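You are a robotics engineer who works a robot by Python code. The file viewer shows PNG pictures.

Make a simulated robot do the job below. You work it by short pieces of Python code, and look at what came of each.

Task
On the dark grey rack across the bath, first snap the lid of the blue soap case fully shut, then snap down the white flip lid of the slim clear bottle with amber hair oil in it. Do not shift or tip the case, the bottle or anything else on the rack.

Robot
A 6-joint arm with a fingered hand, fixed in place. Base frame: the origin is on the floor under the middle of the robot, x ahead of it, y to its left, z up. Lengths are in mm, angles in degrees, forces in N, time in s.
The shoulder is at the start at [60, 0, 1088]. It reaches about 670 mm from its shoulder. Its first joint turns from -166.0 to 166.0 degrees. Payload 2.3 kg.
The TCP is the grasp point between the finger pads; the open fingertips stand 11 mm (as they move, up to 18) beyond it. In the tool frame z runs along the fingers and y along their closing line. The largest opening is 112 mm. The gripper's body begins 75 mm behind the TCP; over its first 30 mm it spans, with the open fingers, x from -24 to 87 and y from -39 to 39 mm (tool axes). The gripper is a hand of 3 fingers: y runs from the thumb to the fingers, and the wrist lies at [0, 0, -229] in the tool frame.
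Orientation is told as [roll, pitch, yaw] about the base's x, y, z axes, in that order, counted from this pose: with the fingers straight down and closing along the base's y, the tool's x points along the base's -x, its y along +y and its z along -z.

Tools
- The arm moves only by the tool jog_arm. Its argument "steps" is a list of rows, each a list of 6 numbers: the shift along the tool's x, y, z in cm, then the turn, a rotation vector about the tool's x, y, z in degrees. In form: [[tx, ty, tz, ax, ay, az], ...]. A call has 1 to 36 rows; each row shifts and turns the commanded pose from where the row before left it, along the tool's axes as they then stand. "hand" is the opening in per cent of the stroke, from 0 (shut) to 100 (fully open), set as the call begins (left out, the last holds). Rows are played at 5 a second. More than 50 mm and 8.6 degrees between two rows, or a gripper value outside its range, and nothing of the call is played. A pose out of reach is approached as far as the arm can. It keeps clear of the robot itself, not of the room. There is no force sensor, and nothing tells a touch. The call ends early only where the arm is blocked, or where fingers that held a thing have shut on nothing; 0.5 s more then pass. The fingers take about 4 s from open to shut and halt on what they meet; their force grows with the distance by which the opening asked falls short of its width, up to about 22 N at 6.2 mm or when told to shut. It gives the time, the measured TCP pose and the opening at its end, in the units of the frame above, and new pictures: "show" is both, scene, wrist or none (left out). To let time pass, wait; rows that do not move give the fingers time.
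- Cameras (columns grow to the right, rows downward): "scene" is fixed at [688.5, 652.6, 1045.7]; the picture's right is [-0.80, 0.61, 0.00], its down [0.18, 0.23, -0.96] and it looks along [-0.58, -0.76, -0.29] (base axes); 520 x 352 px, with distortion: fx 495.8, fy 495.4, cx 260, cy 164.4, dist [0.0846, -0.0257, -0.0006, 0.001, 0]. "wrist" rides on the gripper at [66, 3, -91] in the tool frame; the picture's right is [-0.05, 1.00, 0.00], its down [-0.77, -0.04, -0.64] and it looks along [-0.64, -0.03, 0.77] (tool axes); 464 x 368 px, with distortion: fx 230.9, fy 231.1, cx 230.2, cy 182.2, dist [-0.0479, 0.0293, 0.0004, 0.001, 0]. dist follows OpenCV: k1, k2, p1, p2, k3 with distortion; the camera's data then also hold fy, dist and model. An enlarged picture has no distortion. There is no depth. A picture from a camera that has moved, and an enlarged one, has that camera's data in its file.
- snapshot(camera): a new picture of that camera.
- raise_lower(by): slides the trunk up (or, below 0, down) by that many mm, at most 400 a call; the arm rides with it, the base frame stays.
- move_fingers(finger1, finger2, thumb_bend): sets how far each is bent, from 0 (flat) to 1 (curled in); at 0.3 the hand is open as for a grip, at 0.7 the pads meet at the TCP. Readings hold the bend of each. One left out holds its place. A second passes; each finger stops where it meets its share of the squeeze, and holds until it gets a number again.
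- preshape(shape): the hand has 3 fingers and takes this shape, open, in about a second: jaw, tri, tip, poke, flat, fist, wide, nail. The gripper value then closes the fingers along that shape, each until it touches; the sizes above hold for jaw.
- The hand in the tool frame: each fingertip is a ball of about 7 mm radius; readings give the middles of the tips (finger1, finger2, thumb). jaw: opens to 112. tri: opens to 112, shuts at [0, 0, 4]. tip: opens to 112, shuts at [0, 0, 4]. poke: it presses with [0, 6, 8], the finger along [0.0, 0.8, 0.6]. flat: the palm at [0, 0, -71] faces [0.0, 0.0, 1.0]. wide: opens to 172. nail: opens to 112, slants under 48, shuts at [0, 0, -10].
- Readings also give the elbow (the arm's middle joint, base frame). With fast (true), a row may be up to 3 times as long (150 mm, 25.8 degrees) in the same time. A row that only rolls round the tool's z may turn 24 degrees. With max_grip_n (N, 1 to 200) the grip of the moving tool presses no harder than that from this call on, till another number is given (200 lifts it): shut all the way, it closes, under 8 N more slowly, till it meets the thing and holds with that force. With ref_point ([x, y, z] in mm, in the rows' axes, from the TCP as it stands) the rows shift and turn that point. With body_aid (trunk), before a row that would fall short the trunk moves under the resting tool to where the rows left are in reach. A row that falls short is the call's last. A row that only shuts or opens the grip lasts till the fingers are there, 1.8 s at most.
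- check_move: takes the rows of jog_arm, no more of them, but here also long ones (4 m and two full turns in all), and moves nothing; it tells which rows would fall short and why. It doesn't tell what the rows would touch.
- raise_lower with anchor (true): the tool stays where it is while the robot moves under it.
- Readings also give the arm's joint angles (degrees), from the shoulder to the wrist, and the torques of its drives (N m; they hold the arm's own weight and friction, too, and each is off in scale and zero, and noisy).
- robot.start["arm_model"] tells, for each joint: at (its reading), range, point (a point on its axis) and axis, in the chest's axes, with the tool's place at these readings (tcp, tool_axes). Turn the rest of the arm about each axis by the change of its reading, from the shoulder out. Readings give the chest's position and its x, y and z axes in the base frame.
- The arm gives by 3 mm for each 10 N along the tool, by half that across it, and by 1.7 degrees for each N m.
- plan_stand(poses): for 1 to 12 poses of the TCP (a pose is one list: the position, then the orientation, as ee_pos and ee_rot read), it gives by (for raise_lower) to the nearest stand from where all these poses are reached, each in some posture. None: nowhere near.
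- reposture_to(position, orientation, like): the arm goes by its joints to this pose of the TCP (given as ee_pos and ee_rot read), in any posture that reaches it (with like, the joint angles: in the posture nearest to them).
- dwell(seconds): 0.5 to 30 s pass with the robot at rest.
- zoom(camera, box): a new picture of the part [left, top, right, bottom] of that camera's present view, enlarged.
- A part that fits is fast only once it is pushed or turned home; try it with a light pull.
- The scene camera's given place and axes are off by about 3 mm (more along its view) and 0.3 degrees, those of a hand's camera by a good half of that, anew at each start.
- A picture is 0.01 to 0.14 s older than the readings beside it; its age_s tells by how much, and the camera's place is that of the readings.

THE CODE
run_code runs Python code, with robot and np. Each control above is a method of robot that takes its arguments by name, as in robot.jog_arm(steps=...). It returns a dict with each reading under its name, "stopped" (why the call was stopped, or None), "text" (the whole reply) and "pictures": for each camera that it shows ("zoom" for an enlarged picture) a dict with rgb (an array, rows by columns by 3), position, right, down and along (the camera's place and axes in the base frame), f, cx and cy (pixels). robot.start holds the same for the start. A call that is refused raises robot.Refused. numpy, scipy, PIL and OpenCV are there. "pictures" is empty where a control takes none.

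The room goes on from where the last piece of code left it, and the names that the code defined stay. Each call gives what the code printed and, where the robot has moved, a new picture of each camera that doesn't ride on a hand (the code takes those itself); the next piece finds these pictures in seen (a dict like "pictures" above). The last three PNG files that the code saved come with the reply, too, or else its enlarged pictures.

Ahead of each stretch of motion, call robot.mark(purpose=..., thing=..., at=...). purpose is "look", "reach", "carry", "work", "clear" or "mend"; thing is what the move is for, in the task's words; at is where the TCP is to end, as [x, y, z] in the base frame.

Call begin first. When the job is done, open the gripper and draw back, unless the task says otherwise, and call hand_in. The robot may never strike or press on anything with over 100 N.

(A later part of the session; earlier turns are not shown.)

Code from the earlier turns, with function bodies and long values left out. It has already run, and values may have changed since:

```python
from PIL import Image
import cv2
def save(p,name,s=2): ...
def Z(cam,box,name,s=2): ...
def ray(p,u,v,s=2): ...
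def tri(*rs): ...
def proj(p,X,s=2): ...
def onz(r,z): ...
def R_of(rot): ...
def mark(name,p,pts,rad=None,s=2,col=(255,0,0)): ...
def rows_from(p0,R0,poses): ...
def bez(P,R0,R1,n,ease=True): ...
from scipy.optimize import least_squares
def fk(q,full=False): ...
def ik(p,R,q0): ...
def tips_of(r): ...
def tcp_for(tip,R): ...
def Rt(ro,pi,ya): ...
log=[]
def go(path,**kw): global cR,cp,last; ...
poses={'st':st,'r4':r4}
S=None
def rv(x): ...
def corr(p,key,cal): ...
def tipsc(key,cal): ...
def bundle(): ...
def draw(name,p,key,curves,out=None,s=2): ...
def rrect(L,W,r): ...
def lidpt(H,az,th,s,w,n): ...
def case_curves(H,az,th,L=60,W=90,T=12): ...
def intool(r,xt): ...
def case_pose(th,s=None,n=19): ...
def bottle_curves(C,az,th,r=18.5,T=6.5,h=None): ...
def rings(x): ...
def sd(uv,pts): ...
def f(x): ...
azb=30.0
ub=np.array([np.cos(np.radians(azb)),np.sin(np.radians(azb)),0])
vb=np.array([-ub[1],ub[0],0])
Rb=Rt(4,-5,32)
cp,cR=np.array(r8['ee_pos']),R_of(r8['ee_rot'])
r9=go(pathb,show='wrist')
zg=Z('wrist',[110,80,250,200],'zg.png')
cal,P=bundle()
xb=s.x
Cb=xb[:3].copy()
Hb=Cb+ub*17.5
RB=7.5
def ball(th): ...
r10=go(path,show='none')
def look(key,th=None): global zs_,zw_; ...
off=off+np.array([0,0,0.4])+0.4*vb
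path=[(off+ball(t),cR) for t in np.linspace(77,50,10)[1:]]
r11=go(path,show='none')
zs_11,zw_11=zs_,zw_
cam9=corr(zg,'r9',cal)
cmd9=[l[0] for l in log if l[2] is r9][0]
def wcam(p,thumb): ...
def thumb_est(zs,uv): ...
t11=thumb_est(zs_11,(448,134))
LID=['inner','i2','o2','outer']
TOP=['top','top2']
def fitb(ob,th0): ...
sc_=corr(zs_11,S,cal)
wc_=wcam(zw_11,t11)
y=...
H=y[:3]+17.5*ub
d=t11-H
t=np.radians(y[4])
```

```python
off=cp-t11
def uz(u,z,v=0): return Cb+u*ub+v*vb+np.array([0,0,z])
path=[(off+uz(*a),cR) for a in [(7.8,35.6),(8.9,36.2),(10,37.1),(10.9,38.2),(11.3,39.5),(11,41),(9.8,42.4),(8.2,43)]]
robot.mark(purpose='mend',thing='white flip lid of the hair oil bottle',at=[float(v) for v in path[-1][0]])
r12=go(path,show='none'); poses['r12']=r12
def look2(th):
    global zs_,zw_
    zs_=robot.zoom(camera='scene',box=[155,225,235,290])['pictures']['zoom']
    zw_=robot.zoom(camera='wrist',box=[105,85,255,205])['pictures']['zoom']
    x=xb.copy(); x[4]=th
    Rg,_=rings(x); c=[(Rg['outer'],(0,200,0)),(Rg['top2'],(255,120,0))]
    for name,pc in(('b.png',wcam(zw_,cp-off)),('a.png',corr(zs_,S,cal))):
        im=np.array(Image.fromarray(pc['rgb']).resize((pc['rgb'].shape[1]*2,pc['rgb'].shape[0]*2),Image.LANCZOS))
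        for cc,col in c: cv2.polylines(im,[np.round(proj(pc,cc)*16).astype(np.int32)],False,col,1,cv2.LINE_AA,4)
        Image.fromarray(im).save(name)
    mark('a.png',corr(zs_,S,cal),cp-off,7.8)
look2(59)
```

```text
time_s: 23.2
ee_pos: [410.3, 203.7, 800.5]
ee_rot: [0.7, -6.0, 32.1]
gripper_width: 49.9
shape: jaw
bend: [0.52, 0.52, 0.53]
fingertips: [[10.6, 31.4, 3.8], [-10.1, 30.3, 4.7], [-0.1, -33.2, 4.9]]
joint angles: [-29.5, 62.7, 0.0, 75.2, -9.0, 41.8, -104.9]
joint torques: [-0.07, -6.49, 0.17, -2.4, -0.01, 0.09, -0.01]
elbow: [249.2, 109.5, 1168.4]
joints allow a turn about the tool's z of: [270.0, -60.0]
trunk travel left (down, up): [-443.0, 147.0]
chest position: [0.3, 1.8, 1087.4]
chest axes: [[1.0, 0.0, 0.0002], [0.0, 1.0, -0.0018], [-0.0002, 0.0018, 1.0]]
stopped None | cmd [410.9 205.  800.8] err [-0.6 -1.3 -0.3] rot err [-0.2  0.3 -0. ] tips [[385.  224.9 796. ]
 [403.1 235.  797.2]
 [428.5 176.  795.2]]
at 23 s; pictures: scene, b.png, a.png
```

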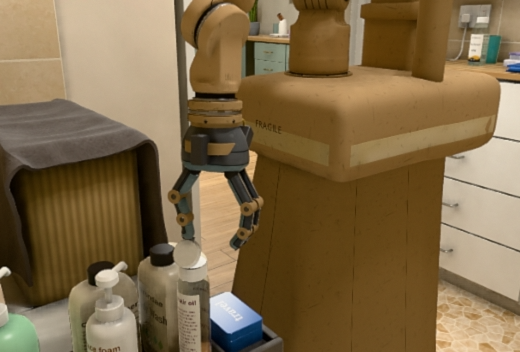

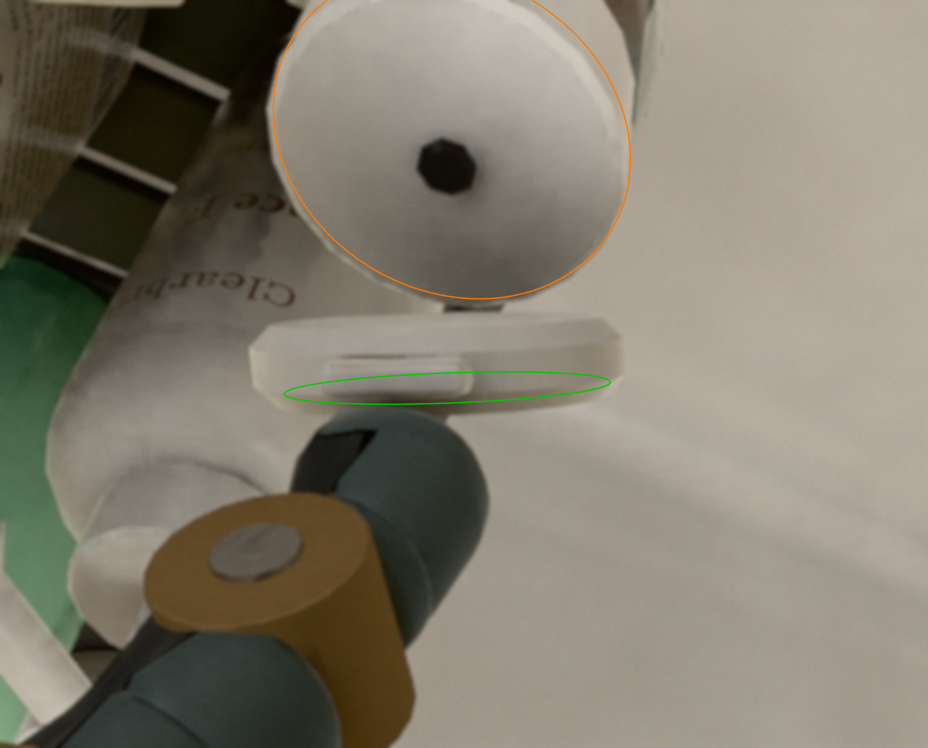

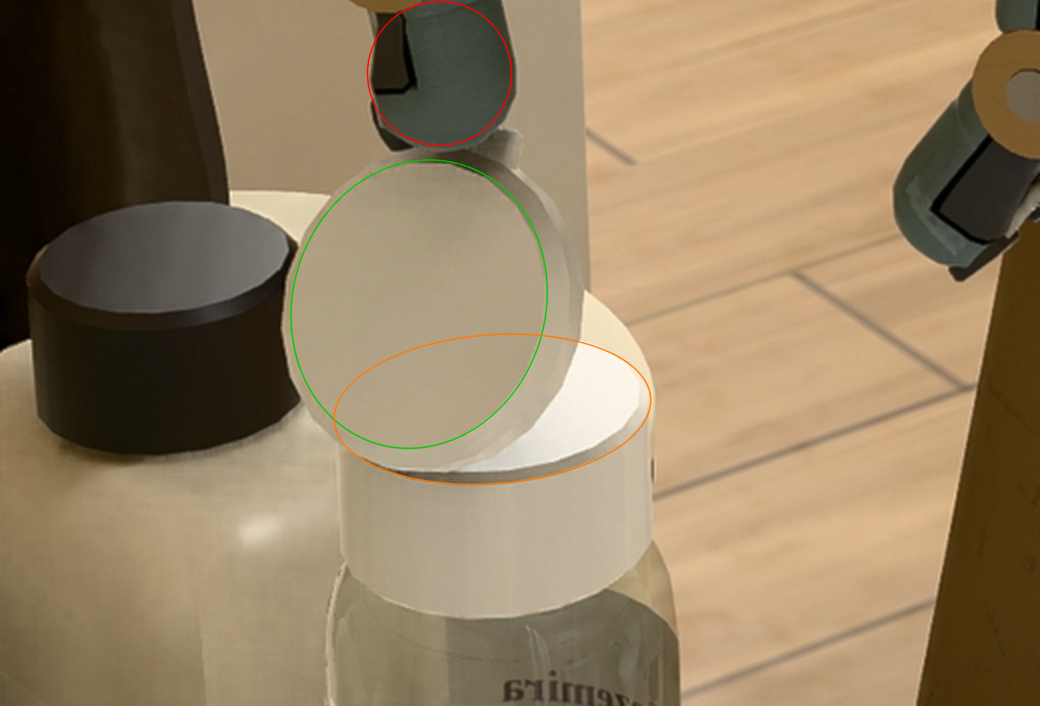

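```python
def edge(th): return lidpt(Hb,azb,th,35.5,0,6.5)+1.6*ub+np.array([0,0,7.2])
pts=[uz(7.7,42.1)]+[edge(t) for t in np.linspace(60,38,9)]
print([(round((p-Cb)@ub,1),round(p[2]-Cb[2],1)) for p in pts])
robot.mark(purpose='work',thing='white flip lid of the hair oil bottle',at=[float(v) for v in off+ball(0)])
r13=go([(off+p,cR) for p in pts],show='none')
look2(38)
```

```text
[(np.float64(7.7), np.float64(42.1)), (np.float64(7.0), np.float64(41.2)), (np.float64(5.4), np.float64(40.6)), (np.float64(3.8), np.float64(39.9)), (np.float64(2.2), np.float64(39.1)), (np.float64(0.7), np.float64(38.3)), (np.float64(-0.8), np.float64(37.3)), (np.float64(-2.2), np.float64(36.4)), (np.float64(-3.6), np.float64(35.3)), (np.float64(-4.9), np.float64(34.2))]
time_s: 25.5
ee_pos: [397.8, 200.3, 794.0]
ee_rot: [0.7, -6.0, 32.1]
gripper_width: 50.5
shape: jaw
bend: [0.52, 0.52, 0.51]
fingertips: [[10.6, 31.4, 3.8], [-10.1, 30.3, 4.7], [0.3, -32.7, 3.5]]
joint angles: [-29.6, 61.5, 0.0, 80.8, -7.4, 36.6, -103.6]
joint torques: [0.12, -6.28, 0.06, -2.2, 0.02, 0.05, -0.01]
elbow: [246.5, 107.0, 1171.1]
joints allow a turn about the tool's z of: [270.0, -70.0]
trunk travel left (down, up): [-443.0, 147.0]
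chest position: [0.3, 1.8, 1087.4]
chest axes: [[1.0, 0.0, 0.0003], [0.0, 1.0, -0.0018], [-0.0003, 0.0018, 1.0]]
stopped None | cmd [399.6 198.5 792. ] err [-1.8  1.8  2. ] rot err [-0.2  0.3 -0. ] tips [[372.5 221.5 789.5]
 [390.6 231.6 790.7]
 [415.2 172.7 790.1]]
at 26 s; pictures: scene, b.png, a.png
```

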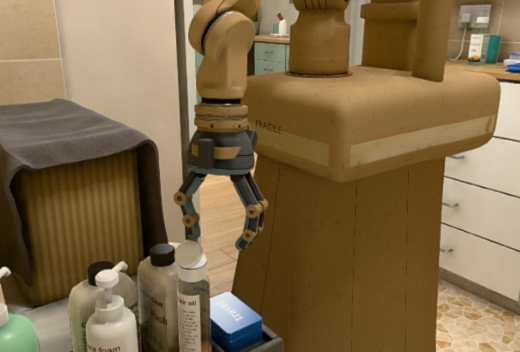

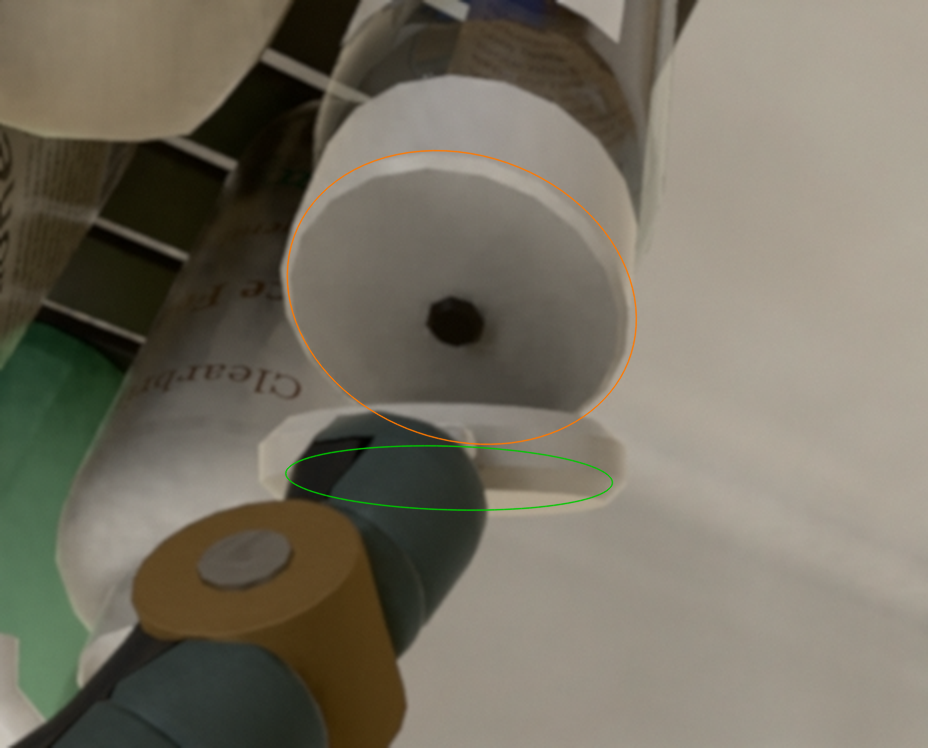

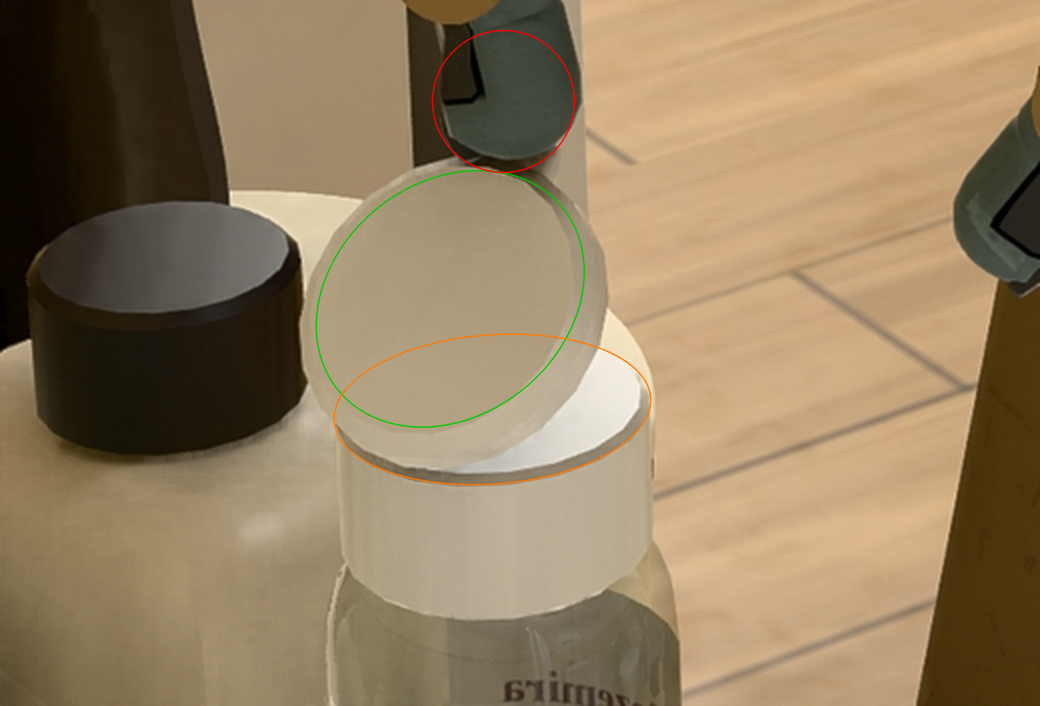

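```python
def face(th,n=14.0): return lidpt(Hb,azb,th,29.7-7.8*np.radians(39-th),0,14.8)-np.array([0,0,14.8-n])
pts=[uz(*a) for a in [(-4.6,36),(-2.5,36.4),(0.3,35),(2.6,33.1),(4.3,31.2)]]+[face(39,14.6)]+[face(t) for t in np.linspace(36,12,8)]
print([(round(float((p-Cb)@ub),1),round(float(p[2]-Cb[2]),1)) for p in pts])
robot.mark(purpose='work',thing='white flip lid of the hair oil bottle',at=[float(v) for v in off+face(0)])
r14=go([(off+p,cR) for p in pts],show='none')
look2(12)
```

```text
[(-4.6, 36.0), (-2.5, 36.4), (0.3, 35.0), (2.6, 33.1), (4.3, 31.2), (3.7, 30.0), (2.5, 28.4), (1.2, 27.2), (-0.1, 25.9), (-1.2, 24.6), (-2.3, 23.3), (-3.2, 21.9), (-4.1, 20.5), (-4.9, 19.1)]
time_s: 28.6
ee_pos: [398.3, 198.6, 779.2]
ee_rot: [0.7, -6.0, 32.1]
gripper_width: 50.5
shape: jaw
bend: [0.52, 0.52, 0.51]
fingertips: [[10.6, 31.4, 3.8], [-10.1, 30.3, 4.7], [0.3, -32.7, 3.5]]
joint angles: [-29.5, 64.5, 0.0, 79.5, -6.7, 34.8, -103.4]
joint torques: [0.17, -6.7, 0.01, -1.97, 0.02, -0.01, -0.01]
elbow: [251.5, 107.7, 1157.8]
joints allow a turn about the tool's z of: [270.0, -70.0]
trunk travel left (down, up): [-443.0, 147.0]
chest position: [0.3, 1.8, 1087.4]
chest axes: [[1.0, 0.0, 0.0002], [0.0, 1.0, -0.0018], [-0.0002, 0.0018, 1.0]]
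stopped None | cmd [399.6 198.5 776.9] err [-1.3  0.1  2.3] rot err [-0.2  0.3 -0. ] tips [[373.  219.8 774.7]
 [391.1 229.9 775.9]
 [415.7 171.  775.3]]
at 29 s; pictures: scene, b.png, a.png
```

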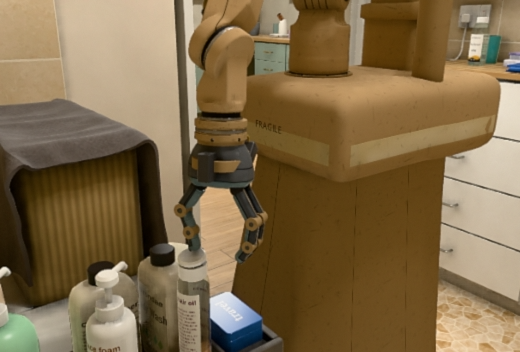

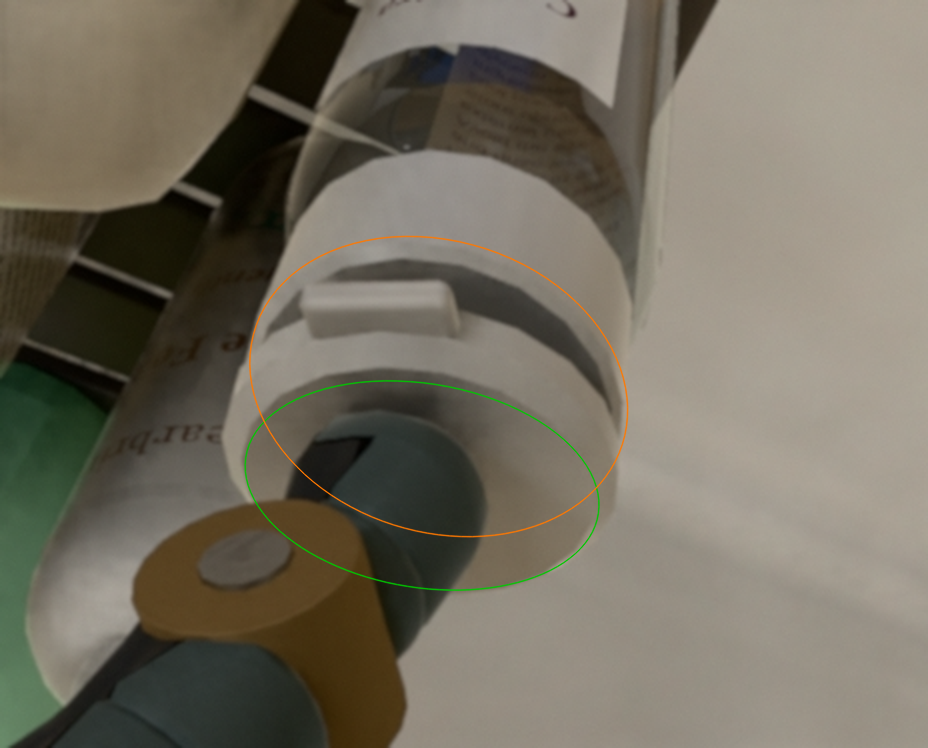

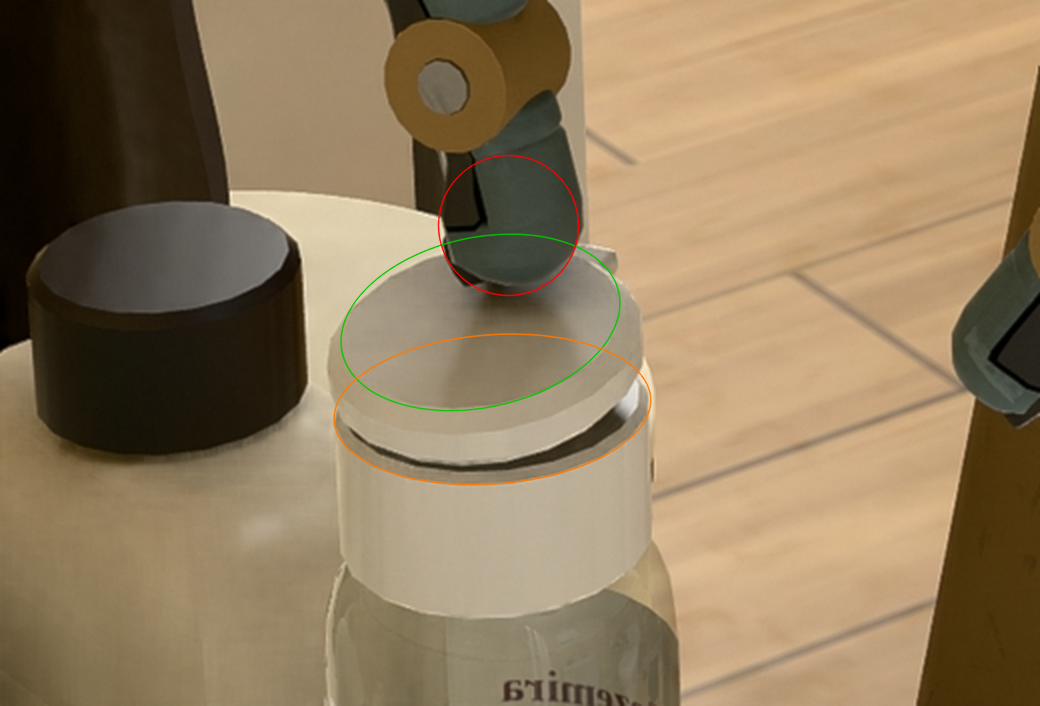

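```python
pts=[uz(*a) for a in [(-5.4,17.5),(-5.8,15.8),(-6,14.2),(-6,12.7),(-6,11.4),(-6,10.4)]]
robot.mark(purpose='work',thing='white flip lid of the hair oil bottle',at=[float(v) for v in off+pts[-1]])
r15=go([(off+p,cR) for p in pts],show='none')
look2(0); save(zw_,'b.png'); save(zs_,'c.png')
```

```text
time_s: 30.0
ee_pos: [397.8, 196.7, 774.0]
ee_rot: [0.2, -6.3, 32.1]
gripper_width: 49.5
shape: jaw
bend: [0.52, 0.52, 0.52]
fingertips: [[10.6, 31.4, 3.8], [-10.1, 30.3, 4.7], [0.0, -32.2, 2.2]]
joint angles: [-29.7, 65.2, 0.0, 79.7, -7.4, 33.5, -102.1]
joint torques: [-0.09, -1.87, 0.05, -0.31, 0.18, 0.27, 0.07]
elbow: [250.2, 109.6, 1157.7]
joints allow a turn about the tool's z of: [270.0, -70.0]
trunk travel left (down, up): [-443.0, 147.0]
chest position: [-1.2, 1.4, 1089.3]
chest axes: [[1.0, 0.0, 0.0013], [0.0, 1.0, -0.0015], [-0.0013, 0.0015, 1.0]]
stopped None | cmd [398.6 197.9 768.2] err [-0.8 -1.2  5.8] rot err [-0.5 -0.2 -0.1] tips [[372.5 217.9 769.2]
 [390.6 228.  770.5]
 [415.1 169.6 771.7]]
at 30 s; pictures: scene, a.png, b.png, c.png
```

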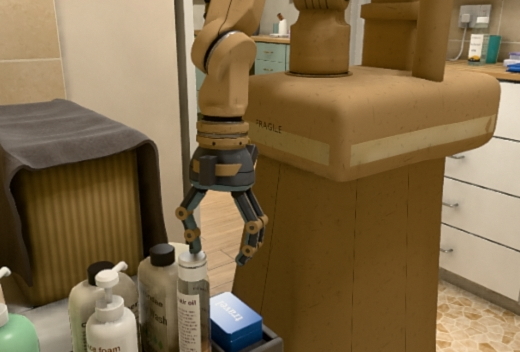

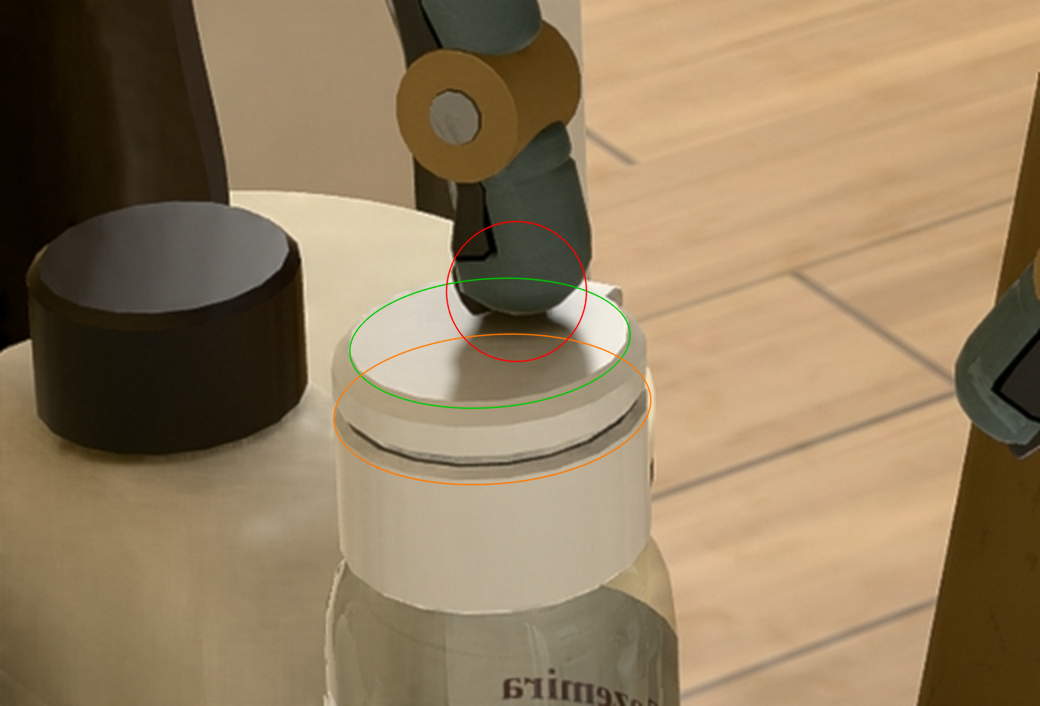

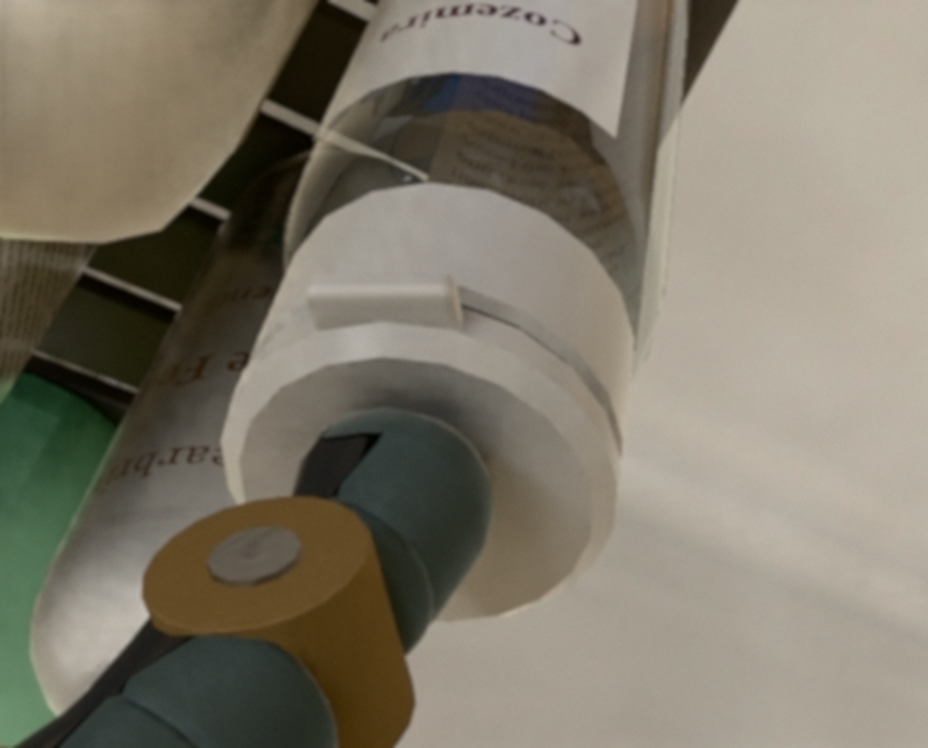

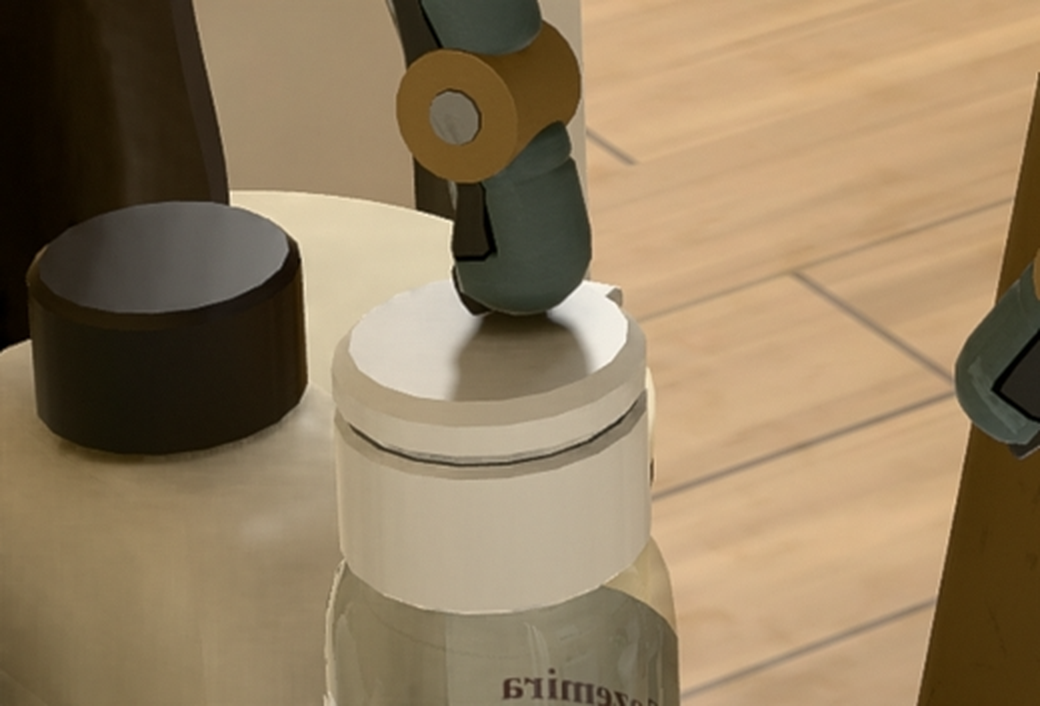

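```python
pts=[uz(*a) for a in [(-6,12.5),(-6,15.5),(-6,21),(-6,32),(-7,48)]]
robot.mark(purpose='clear',thing='white flip lid of the hair oil bottle',at=[float(v) for v in off+pts[-1]])
r16=go([(off+p,cR) for p in pts],show='none')
look2(0); zj=Z('wrist',[140,70,250,170],'b.png'); zs16=Z('scene',[165,238,225,282],'c.png')
```

```text
time_s: 31.4
ee_pos: [396.9, 197.5, 808.7]
ee_rot: [0.7, -6.2, 32.2]
gripper_width: 50.6
shape: jaw
bend: [0.52, 0.52, 0.52]
fingertips: [[10.6, 31.4, 3.8], [-10.1, 30.3, 4.7], [0.0, -33.3, 3.5]]
joint angles: [-29.5, 58.2, 0.0, 83.6, -7.5, 37.2, -103.8]
joint torques: [-0.43, -5.74, 0.08, -2.3, -0.08, 0.06, 0.02]
elbow: [244.4, 102.6, 1184.0]
joints allow a turn about the tool's z of: [270.0, -70.0]
trunk travel left (down, up): [-443.0, 147.0]
chest position: [0.9, 1.6, 1087.4]
chest axes: [[1.0, 0.0, 0.0004], [0.0, 1.0, -0.0017], [-0.0004, 0.0017, 1.0]]
stopped None | cmd [397.8 197.4 805.8] err [-0.9  0.1  2.9] rot err [-0.1  0.1  0.1] tips [[371.5 218.7 804.2]
 [389.6 228.8 805.5]
 [415.  169.6 804.8]]
b.png {'position': array([330.2, 157.2, 890.2]), 'right': array([-0.5,  0.9,  0. ]), 'down': array([0.6, 0.3, 0.7]), 'along': array([ 0.6,  0.4, -0.7]), 'f': 848.3, 'cx': 363.9, 'cy': 418.6, 'age_s': 0.048} (374, 464, 3)
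c.png {'position': array([ 688.5,  652.6, 1045.7]), 'right': array([-0.8,  0.6,  0. ]), 'down': array([ 0.2,  0.2, -1. ]), 'along': array([-0.6, -0.8, -0.3]), 'f': 3992.4, 'cx': 781.3, 'cy': -590.9, 'age_s': 0.032} (353, 520, 3)
at 31 s; pictures: scene, a.png, b.png, c.png
```

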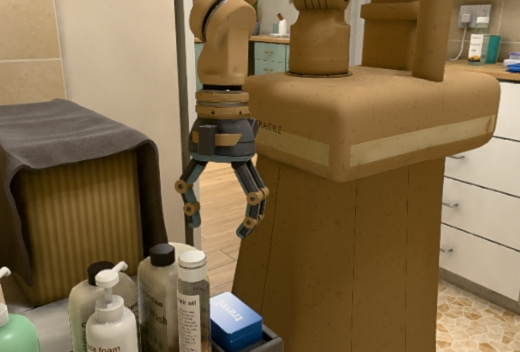

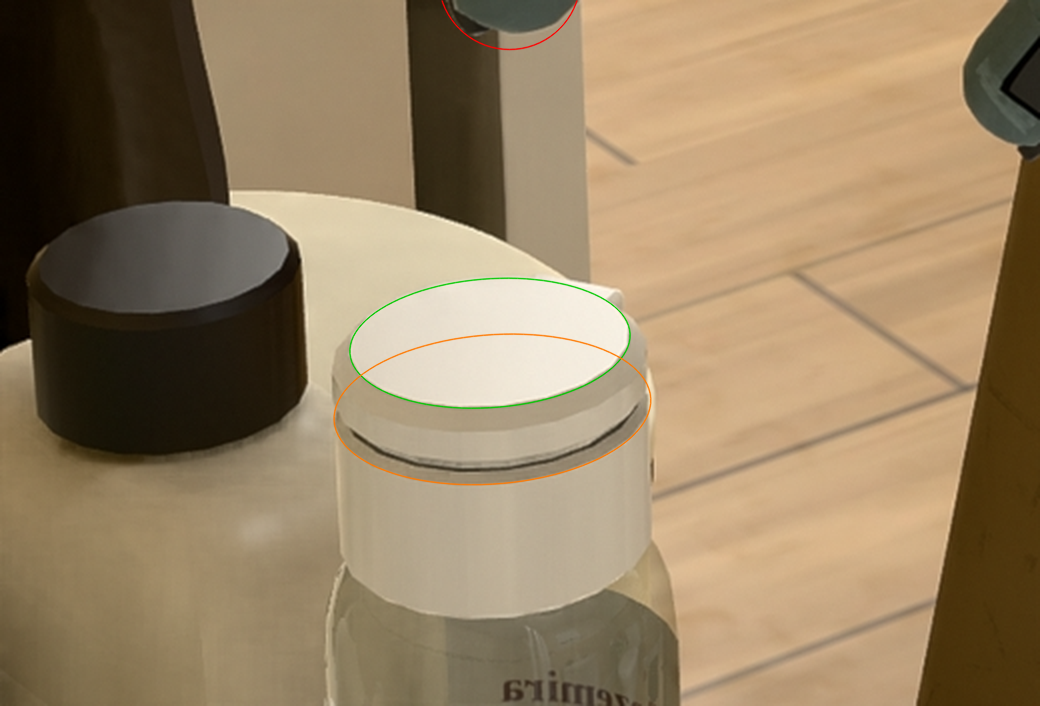

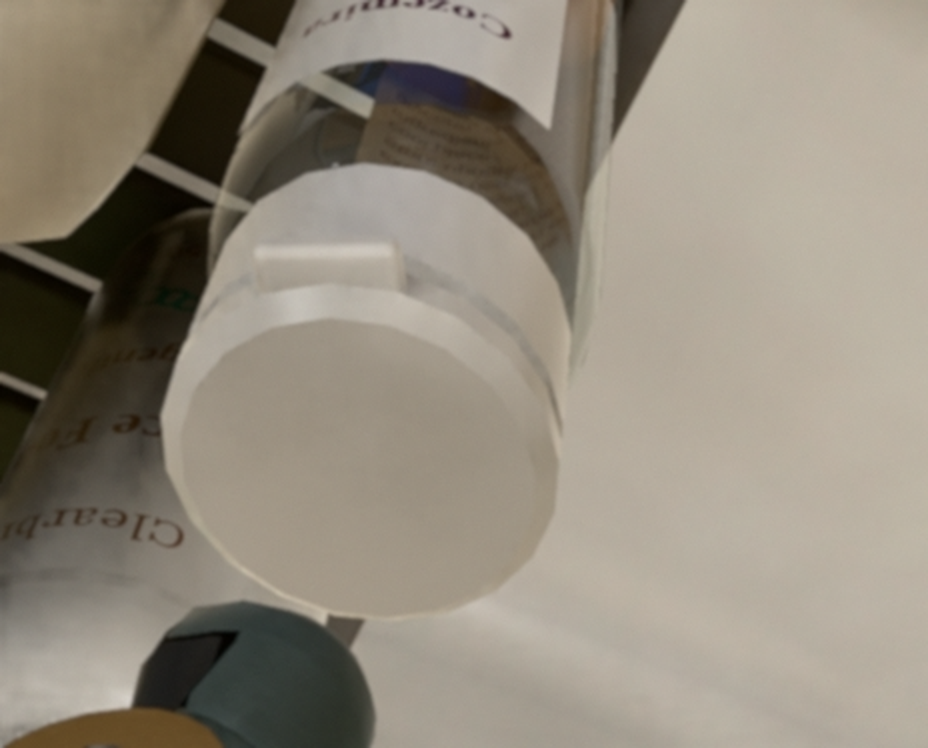

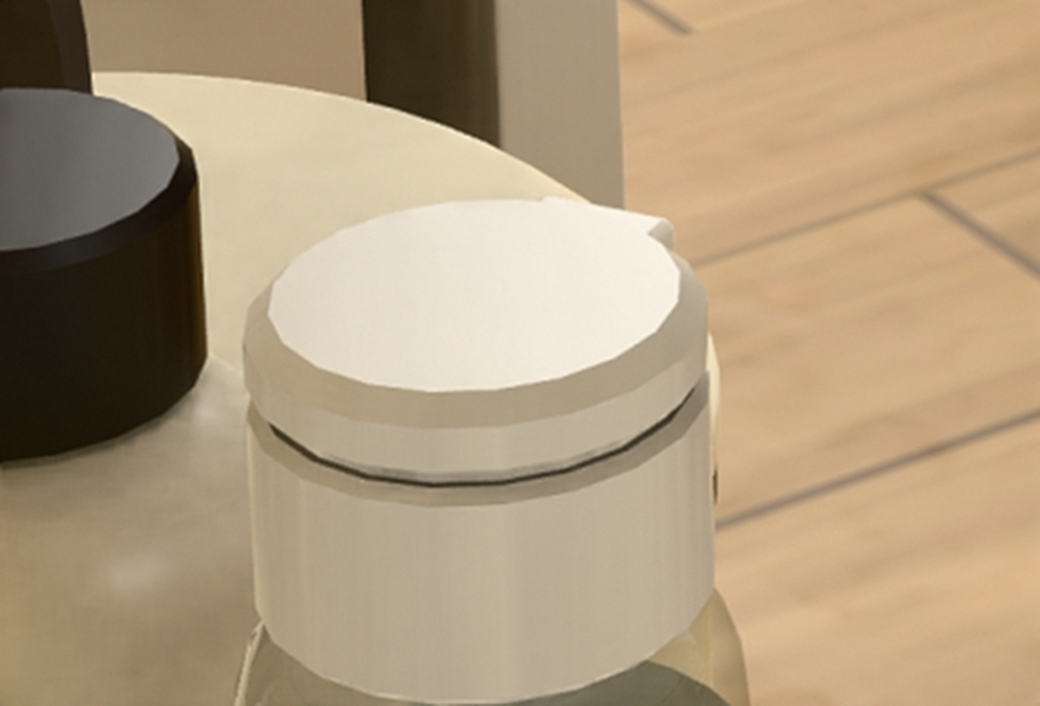

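```python
end=np.array([340,195,900.])
path=bez([cp,cp+[-8,0,55],end],cR,cR,7)
robot.mark(purpose='clear',thing='rack with soap case and hair oil bottle',at=end.tolist())
r17=go(path,hand=100,show='wrist')
zend=Z('scene',[120,220,300,352],'zend.png')
Image.blend(Image.open('z0.png'),Image.open('zend.png'),0.5).save('blend.png')
save(r17['pictures']['wrist'],'wend.png')
```

```text
time_s: 33.1
ee_pos: [339.7, 195.7, 903.6]
ee_rot: [0.7, -6.2, 32.2]
gripper_width: 112.1
shape: jaw
bend: [0.3, 0.3, 0.21]
fingertips: [[11.1, 63.0, 5.2], [-9.8, 63.3, 5.1], [-0.1, -64.2, 4.6]]
joint angles: [-34.4, 32.9, 0.0, 103.9, -10.2, 42.9, -99.6]
joint torques: [0.22, -4.49, 0.13, -2.31, 0.01, 0.05, -0.03]
elbow: [181.9, 86.0, 1264.6]
joints allow a turn about the tool's z of: [270.0, -70.0]
trunk travel left (down, up): [-443.0, 147.0]
chest position: [0.7, 1.6, 1087.4]
chest axes: [[1.0, 0.0, 0.0006], [0.0, 1.0, -0.0017], [-0.0006, 0.0017, 1.0]]
stopped None | cmd [340. 195. 900.] err [-0.3  0.7  3.6] rot err [-0.1  0.1  0.1] tips [[297.2 243.4 898. ]
 [314.6 254.8 900.4]
 [374.5 141.8 898.3]]
zend.png {'position': array([ 688.5,  652.6, 1045.7]), 'right': array([-0.8,  0.6,  0. ]), 'down': array([ 0.2,  0.2, -1. ]), 'along': array([-0.6, -0.8, -0.3]), 'f': 1343.0, 'cx': 394.2, 'cy': -149.8, 'age_s': 0.02} (353, 520, 3)
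at 33 s; pictures: scene, zend.png, blend.png, wend.png
```

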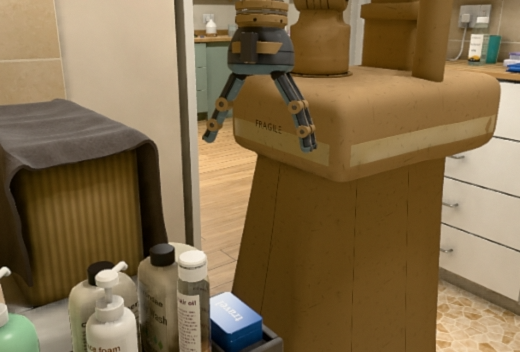

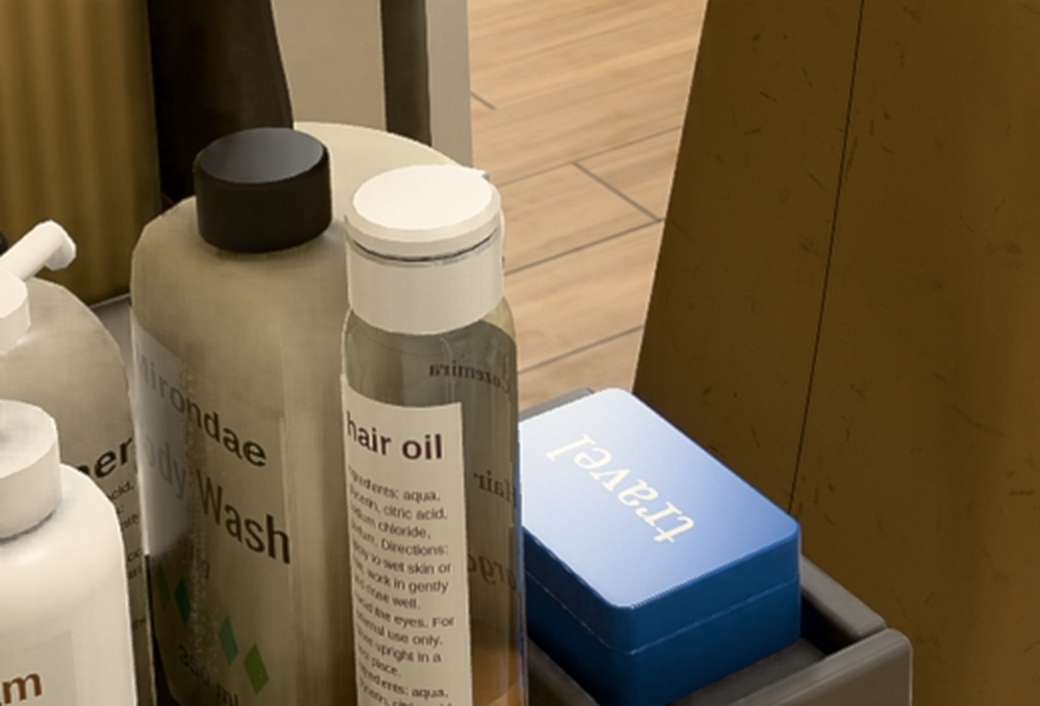

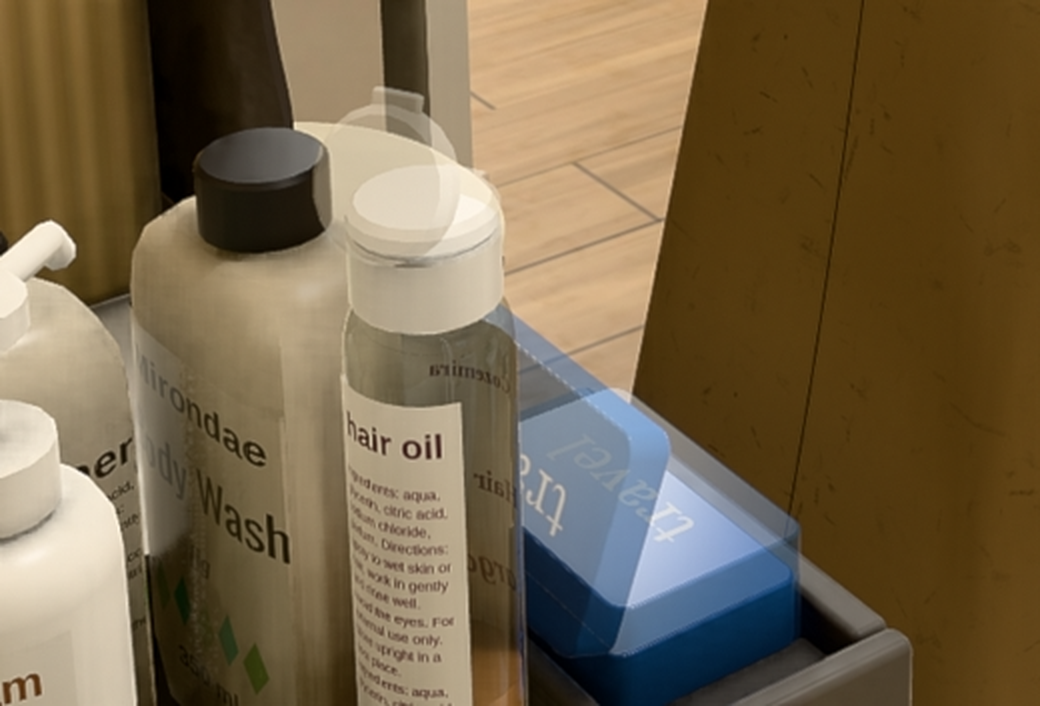

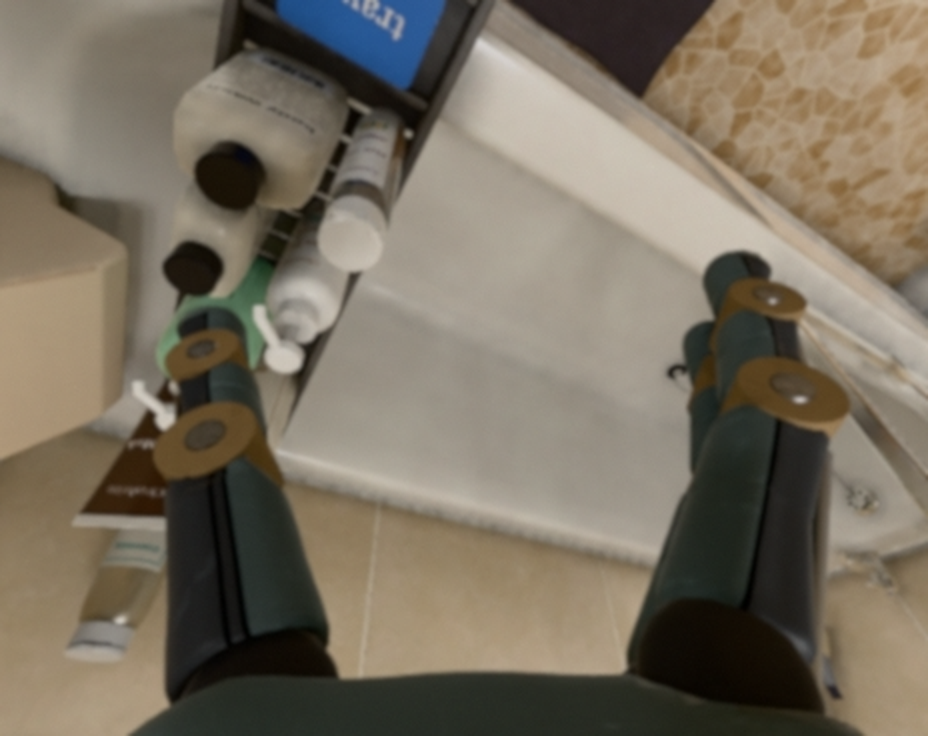

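Request:
hand_in()

```text
Handed in.
```

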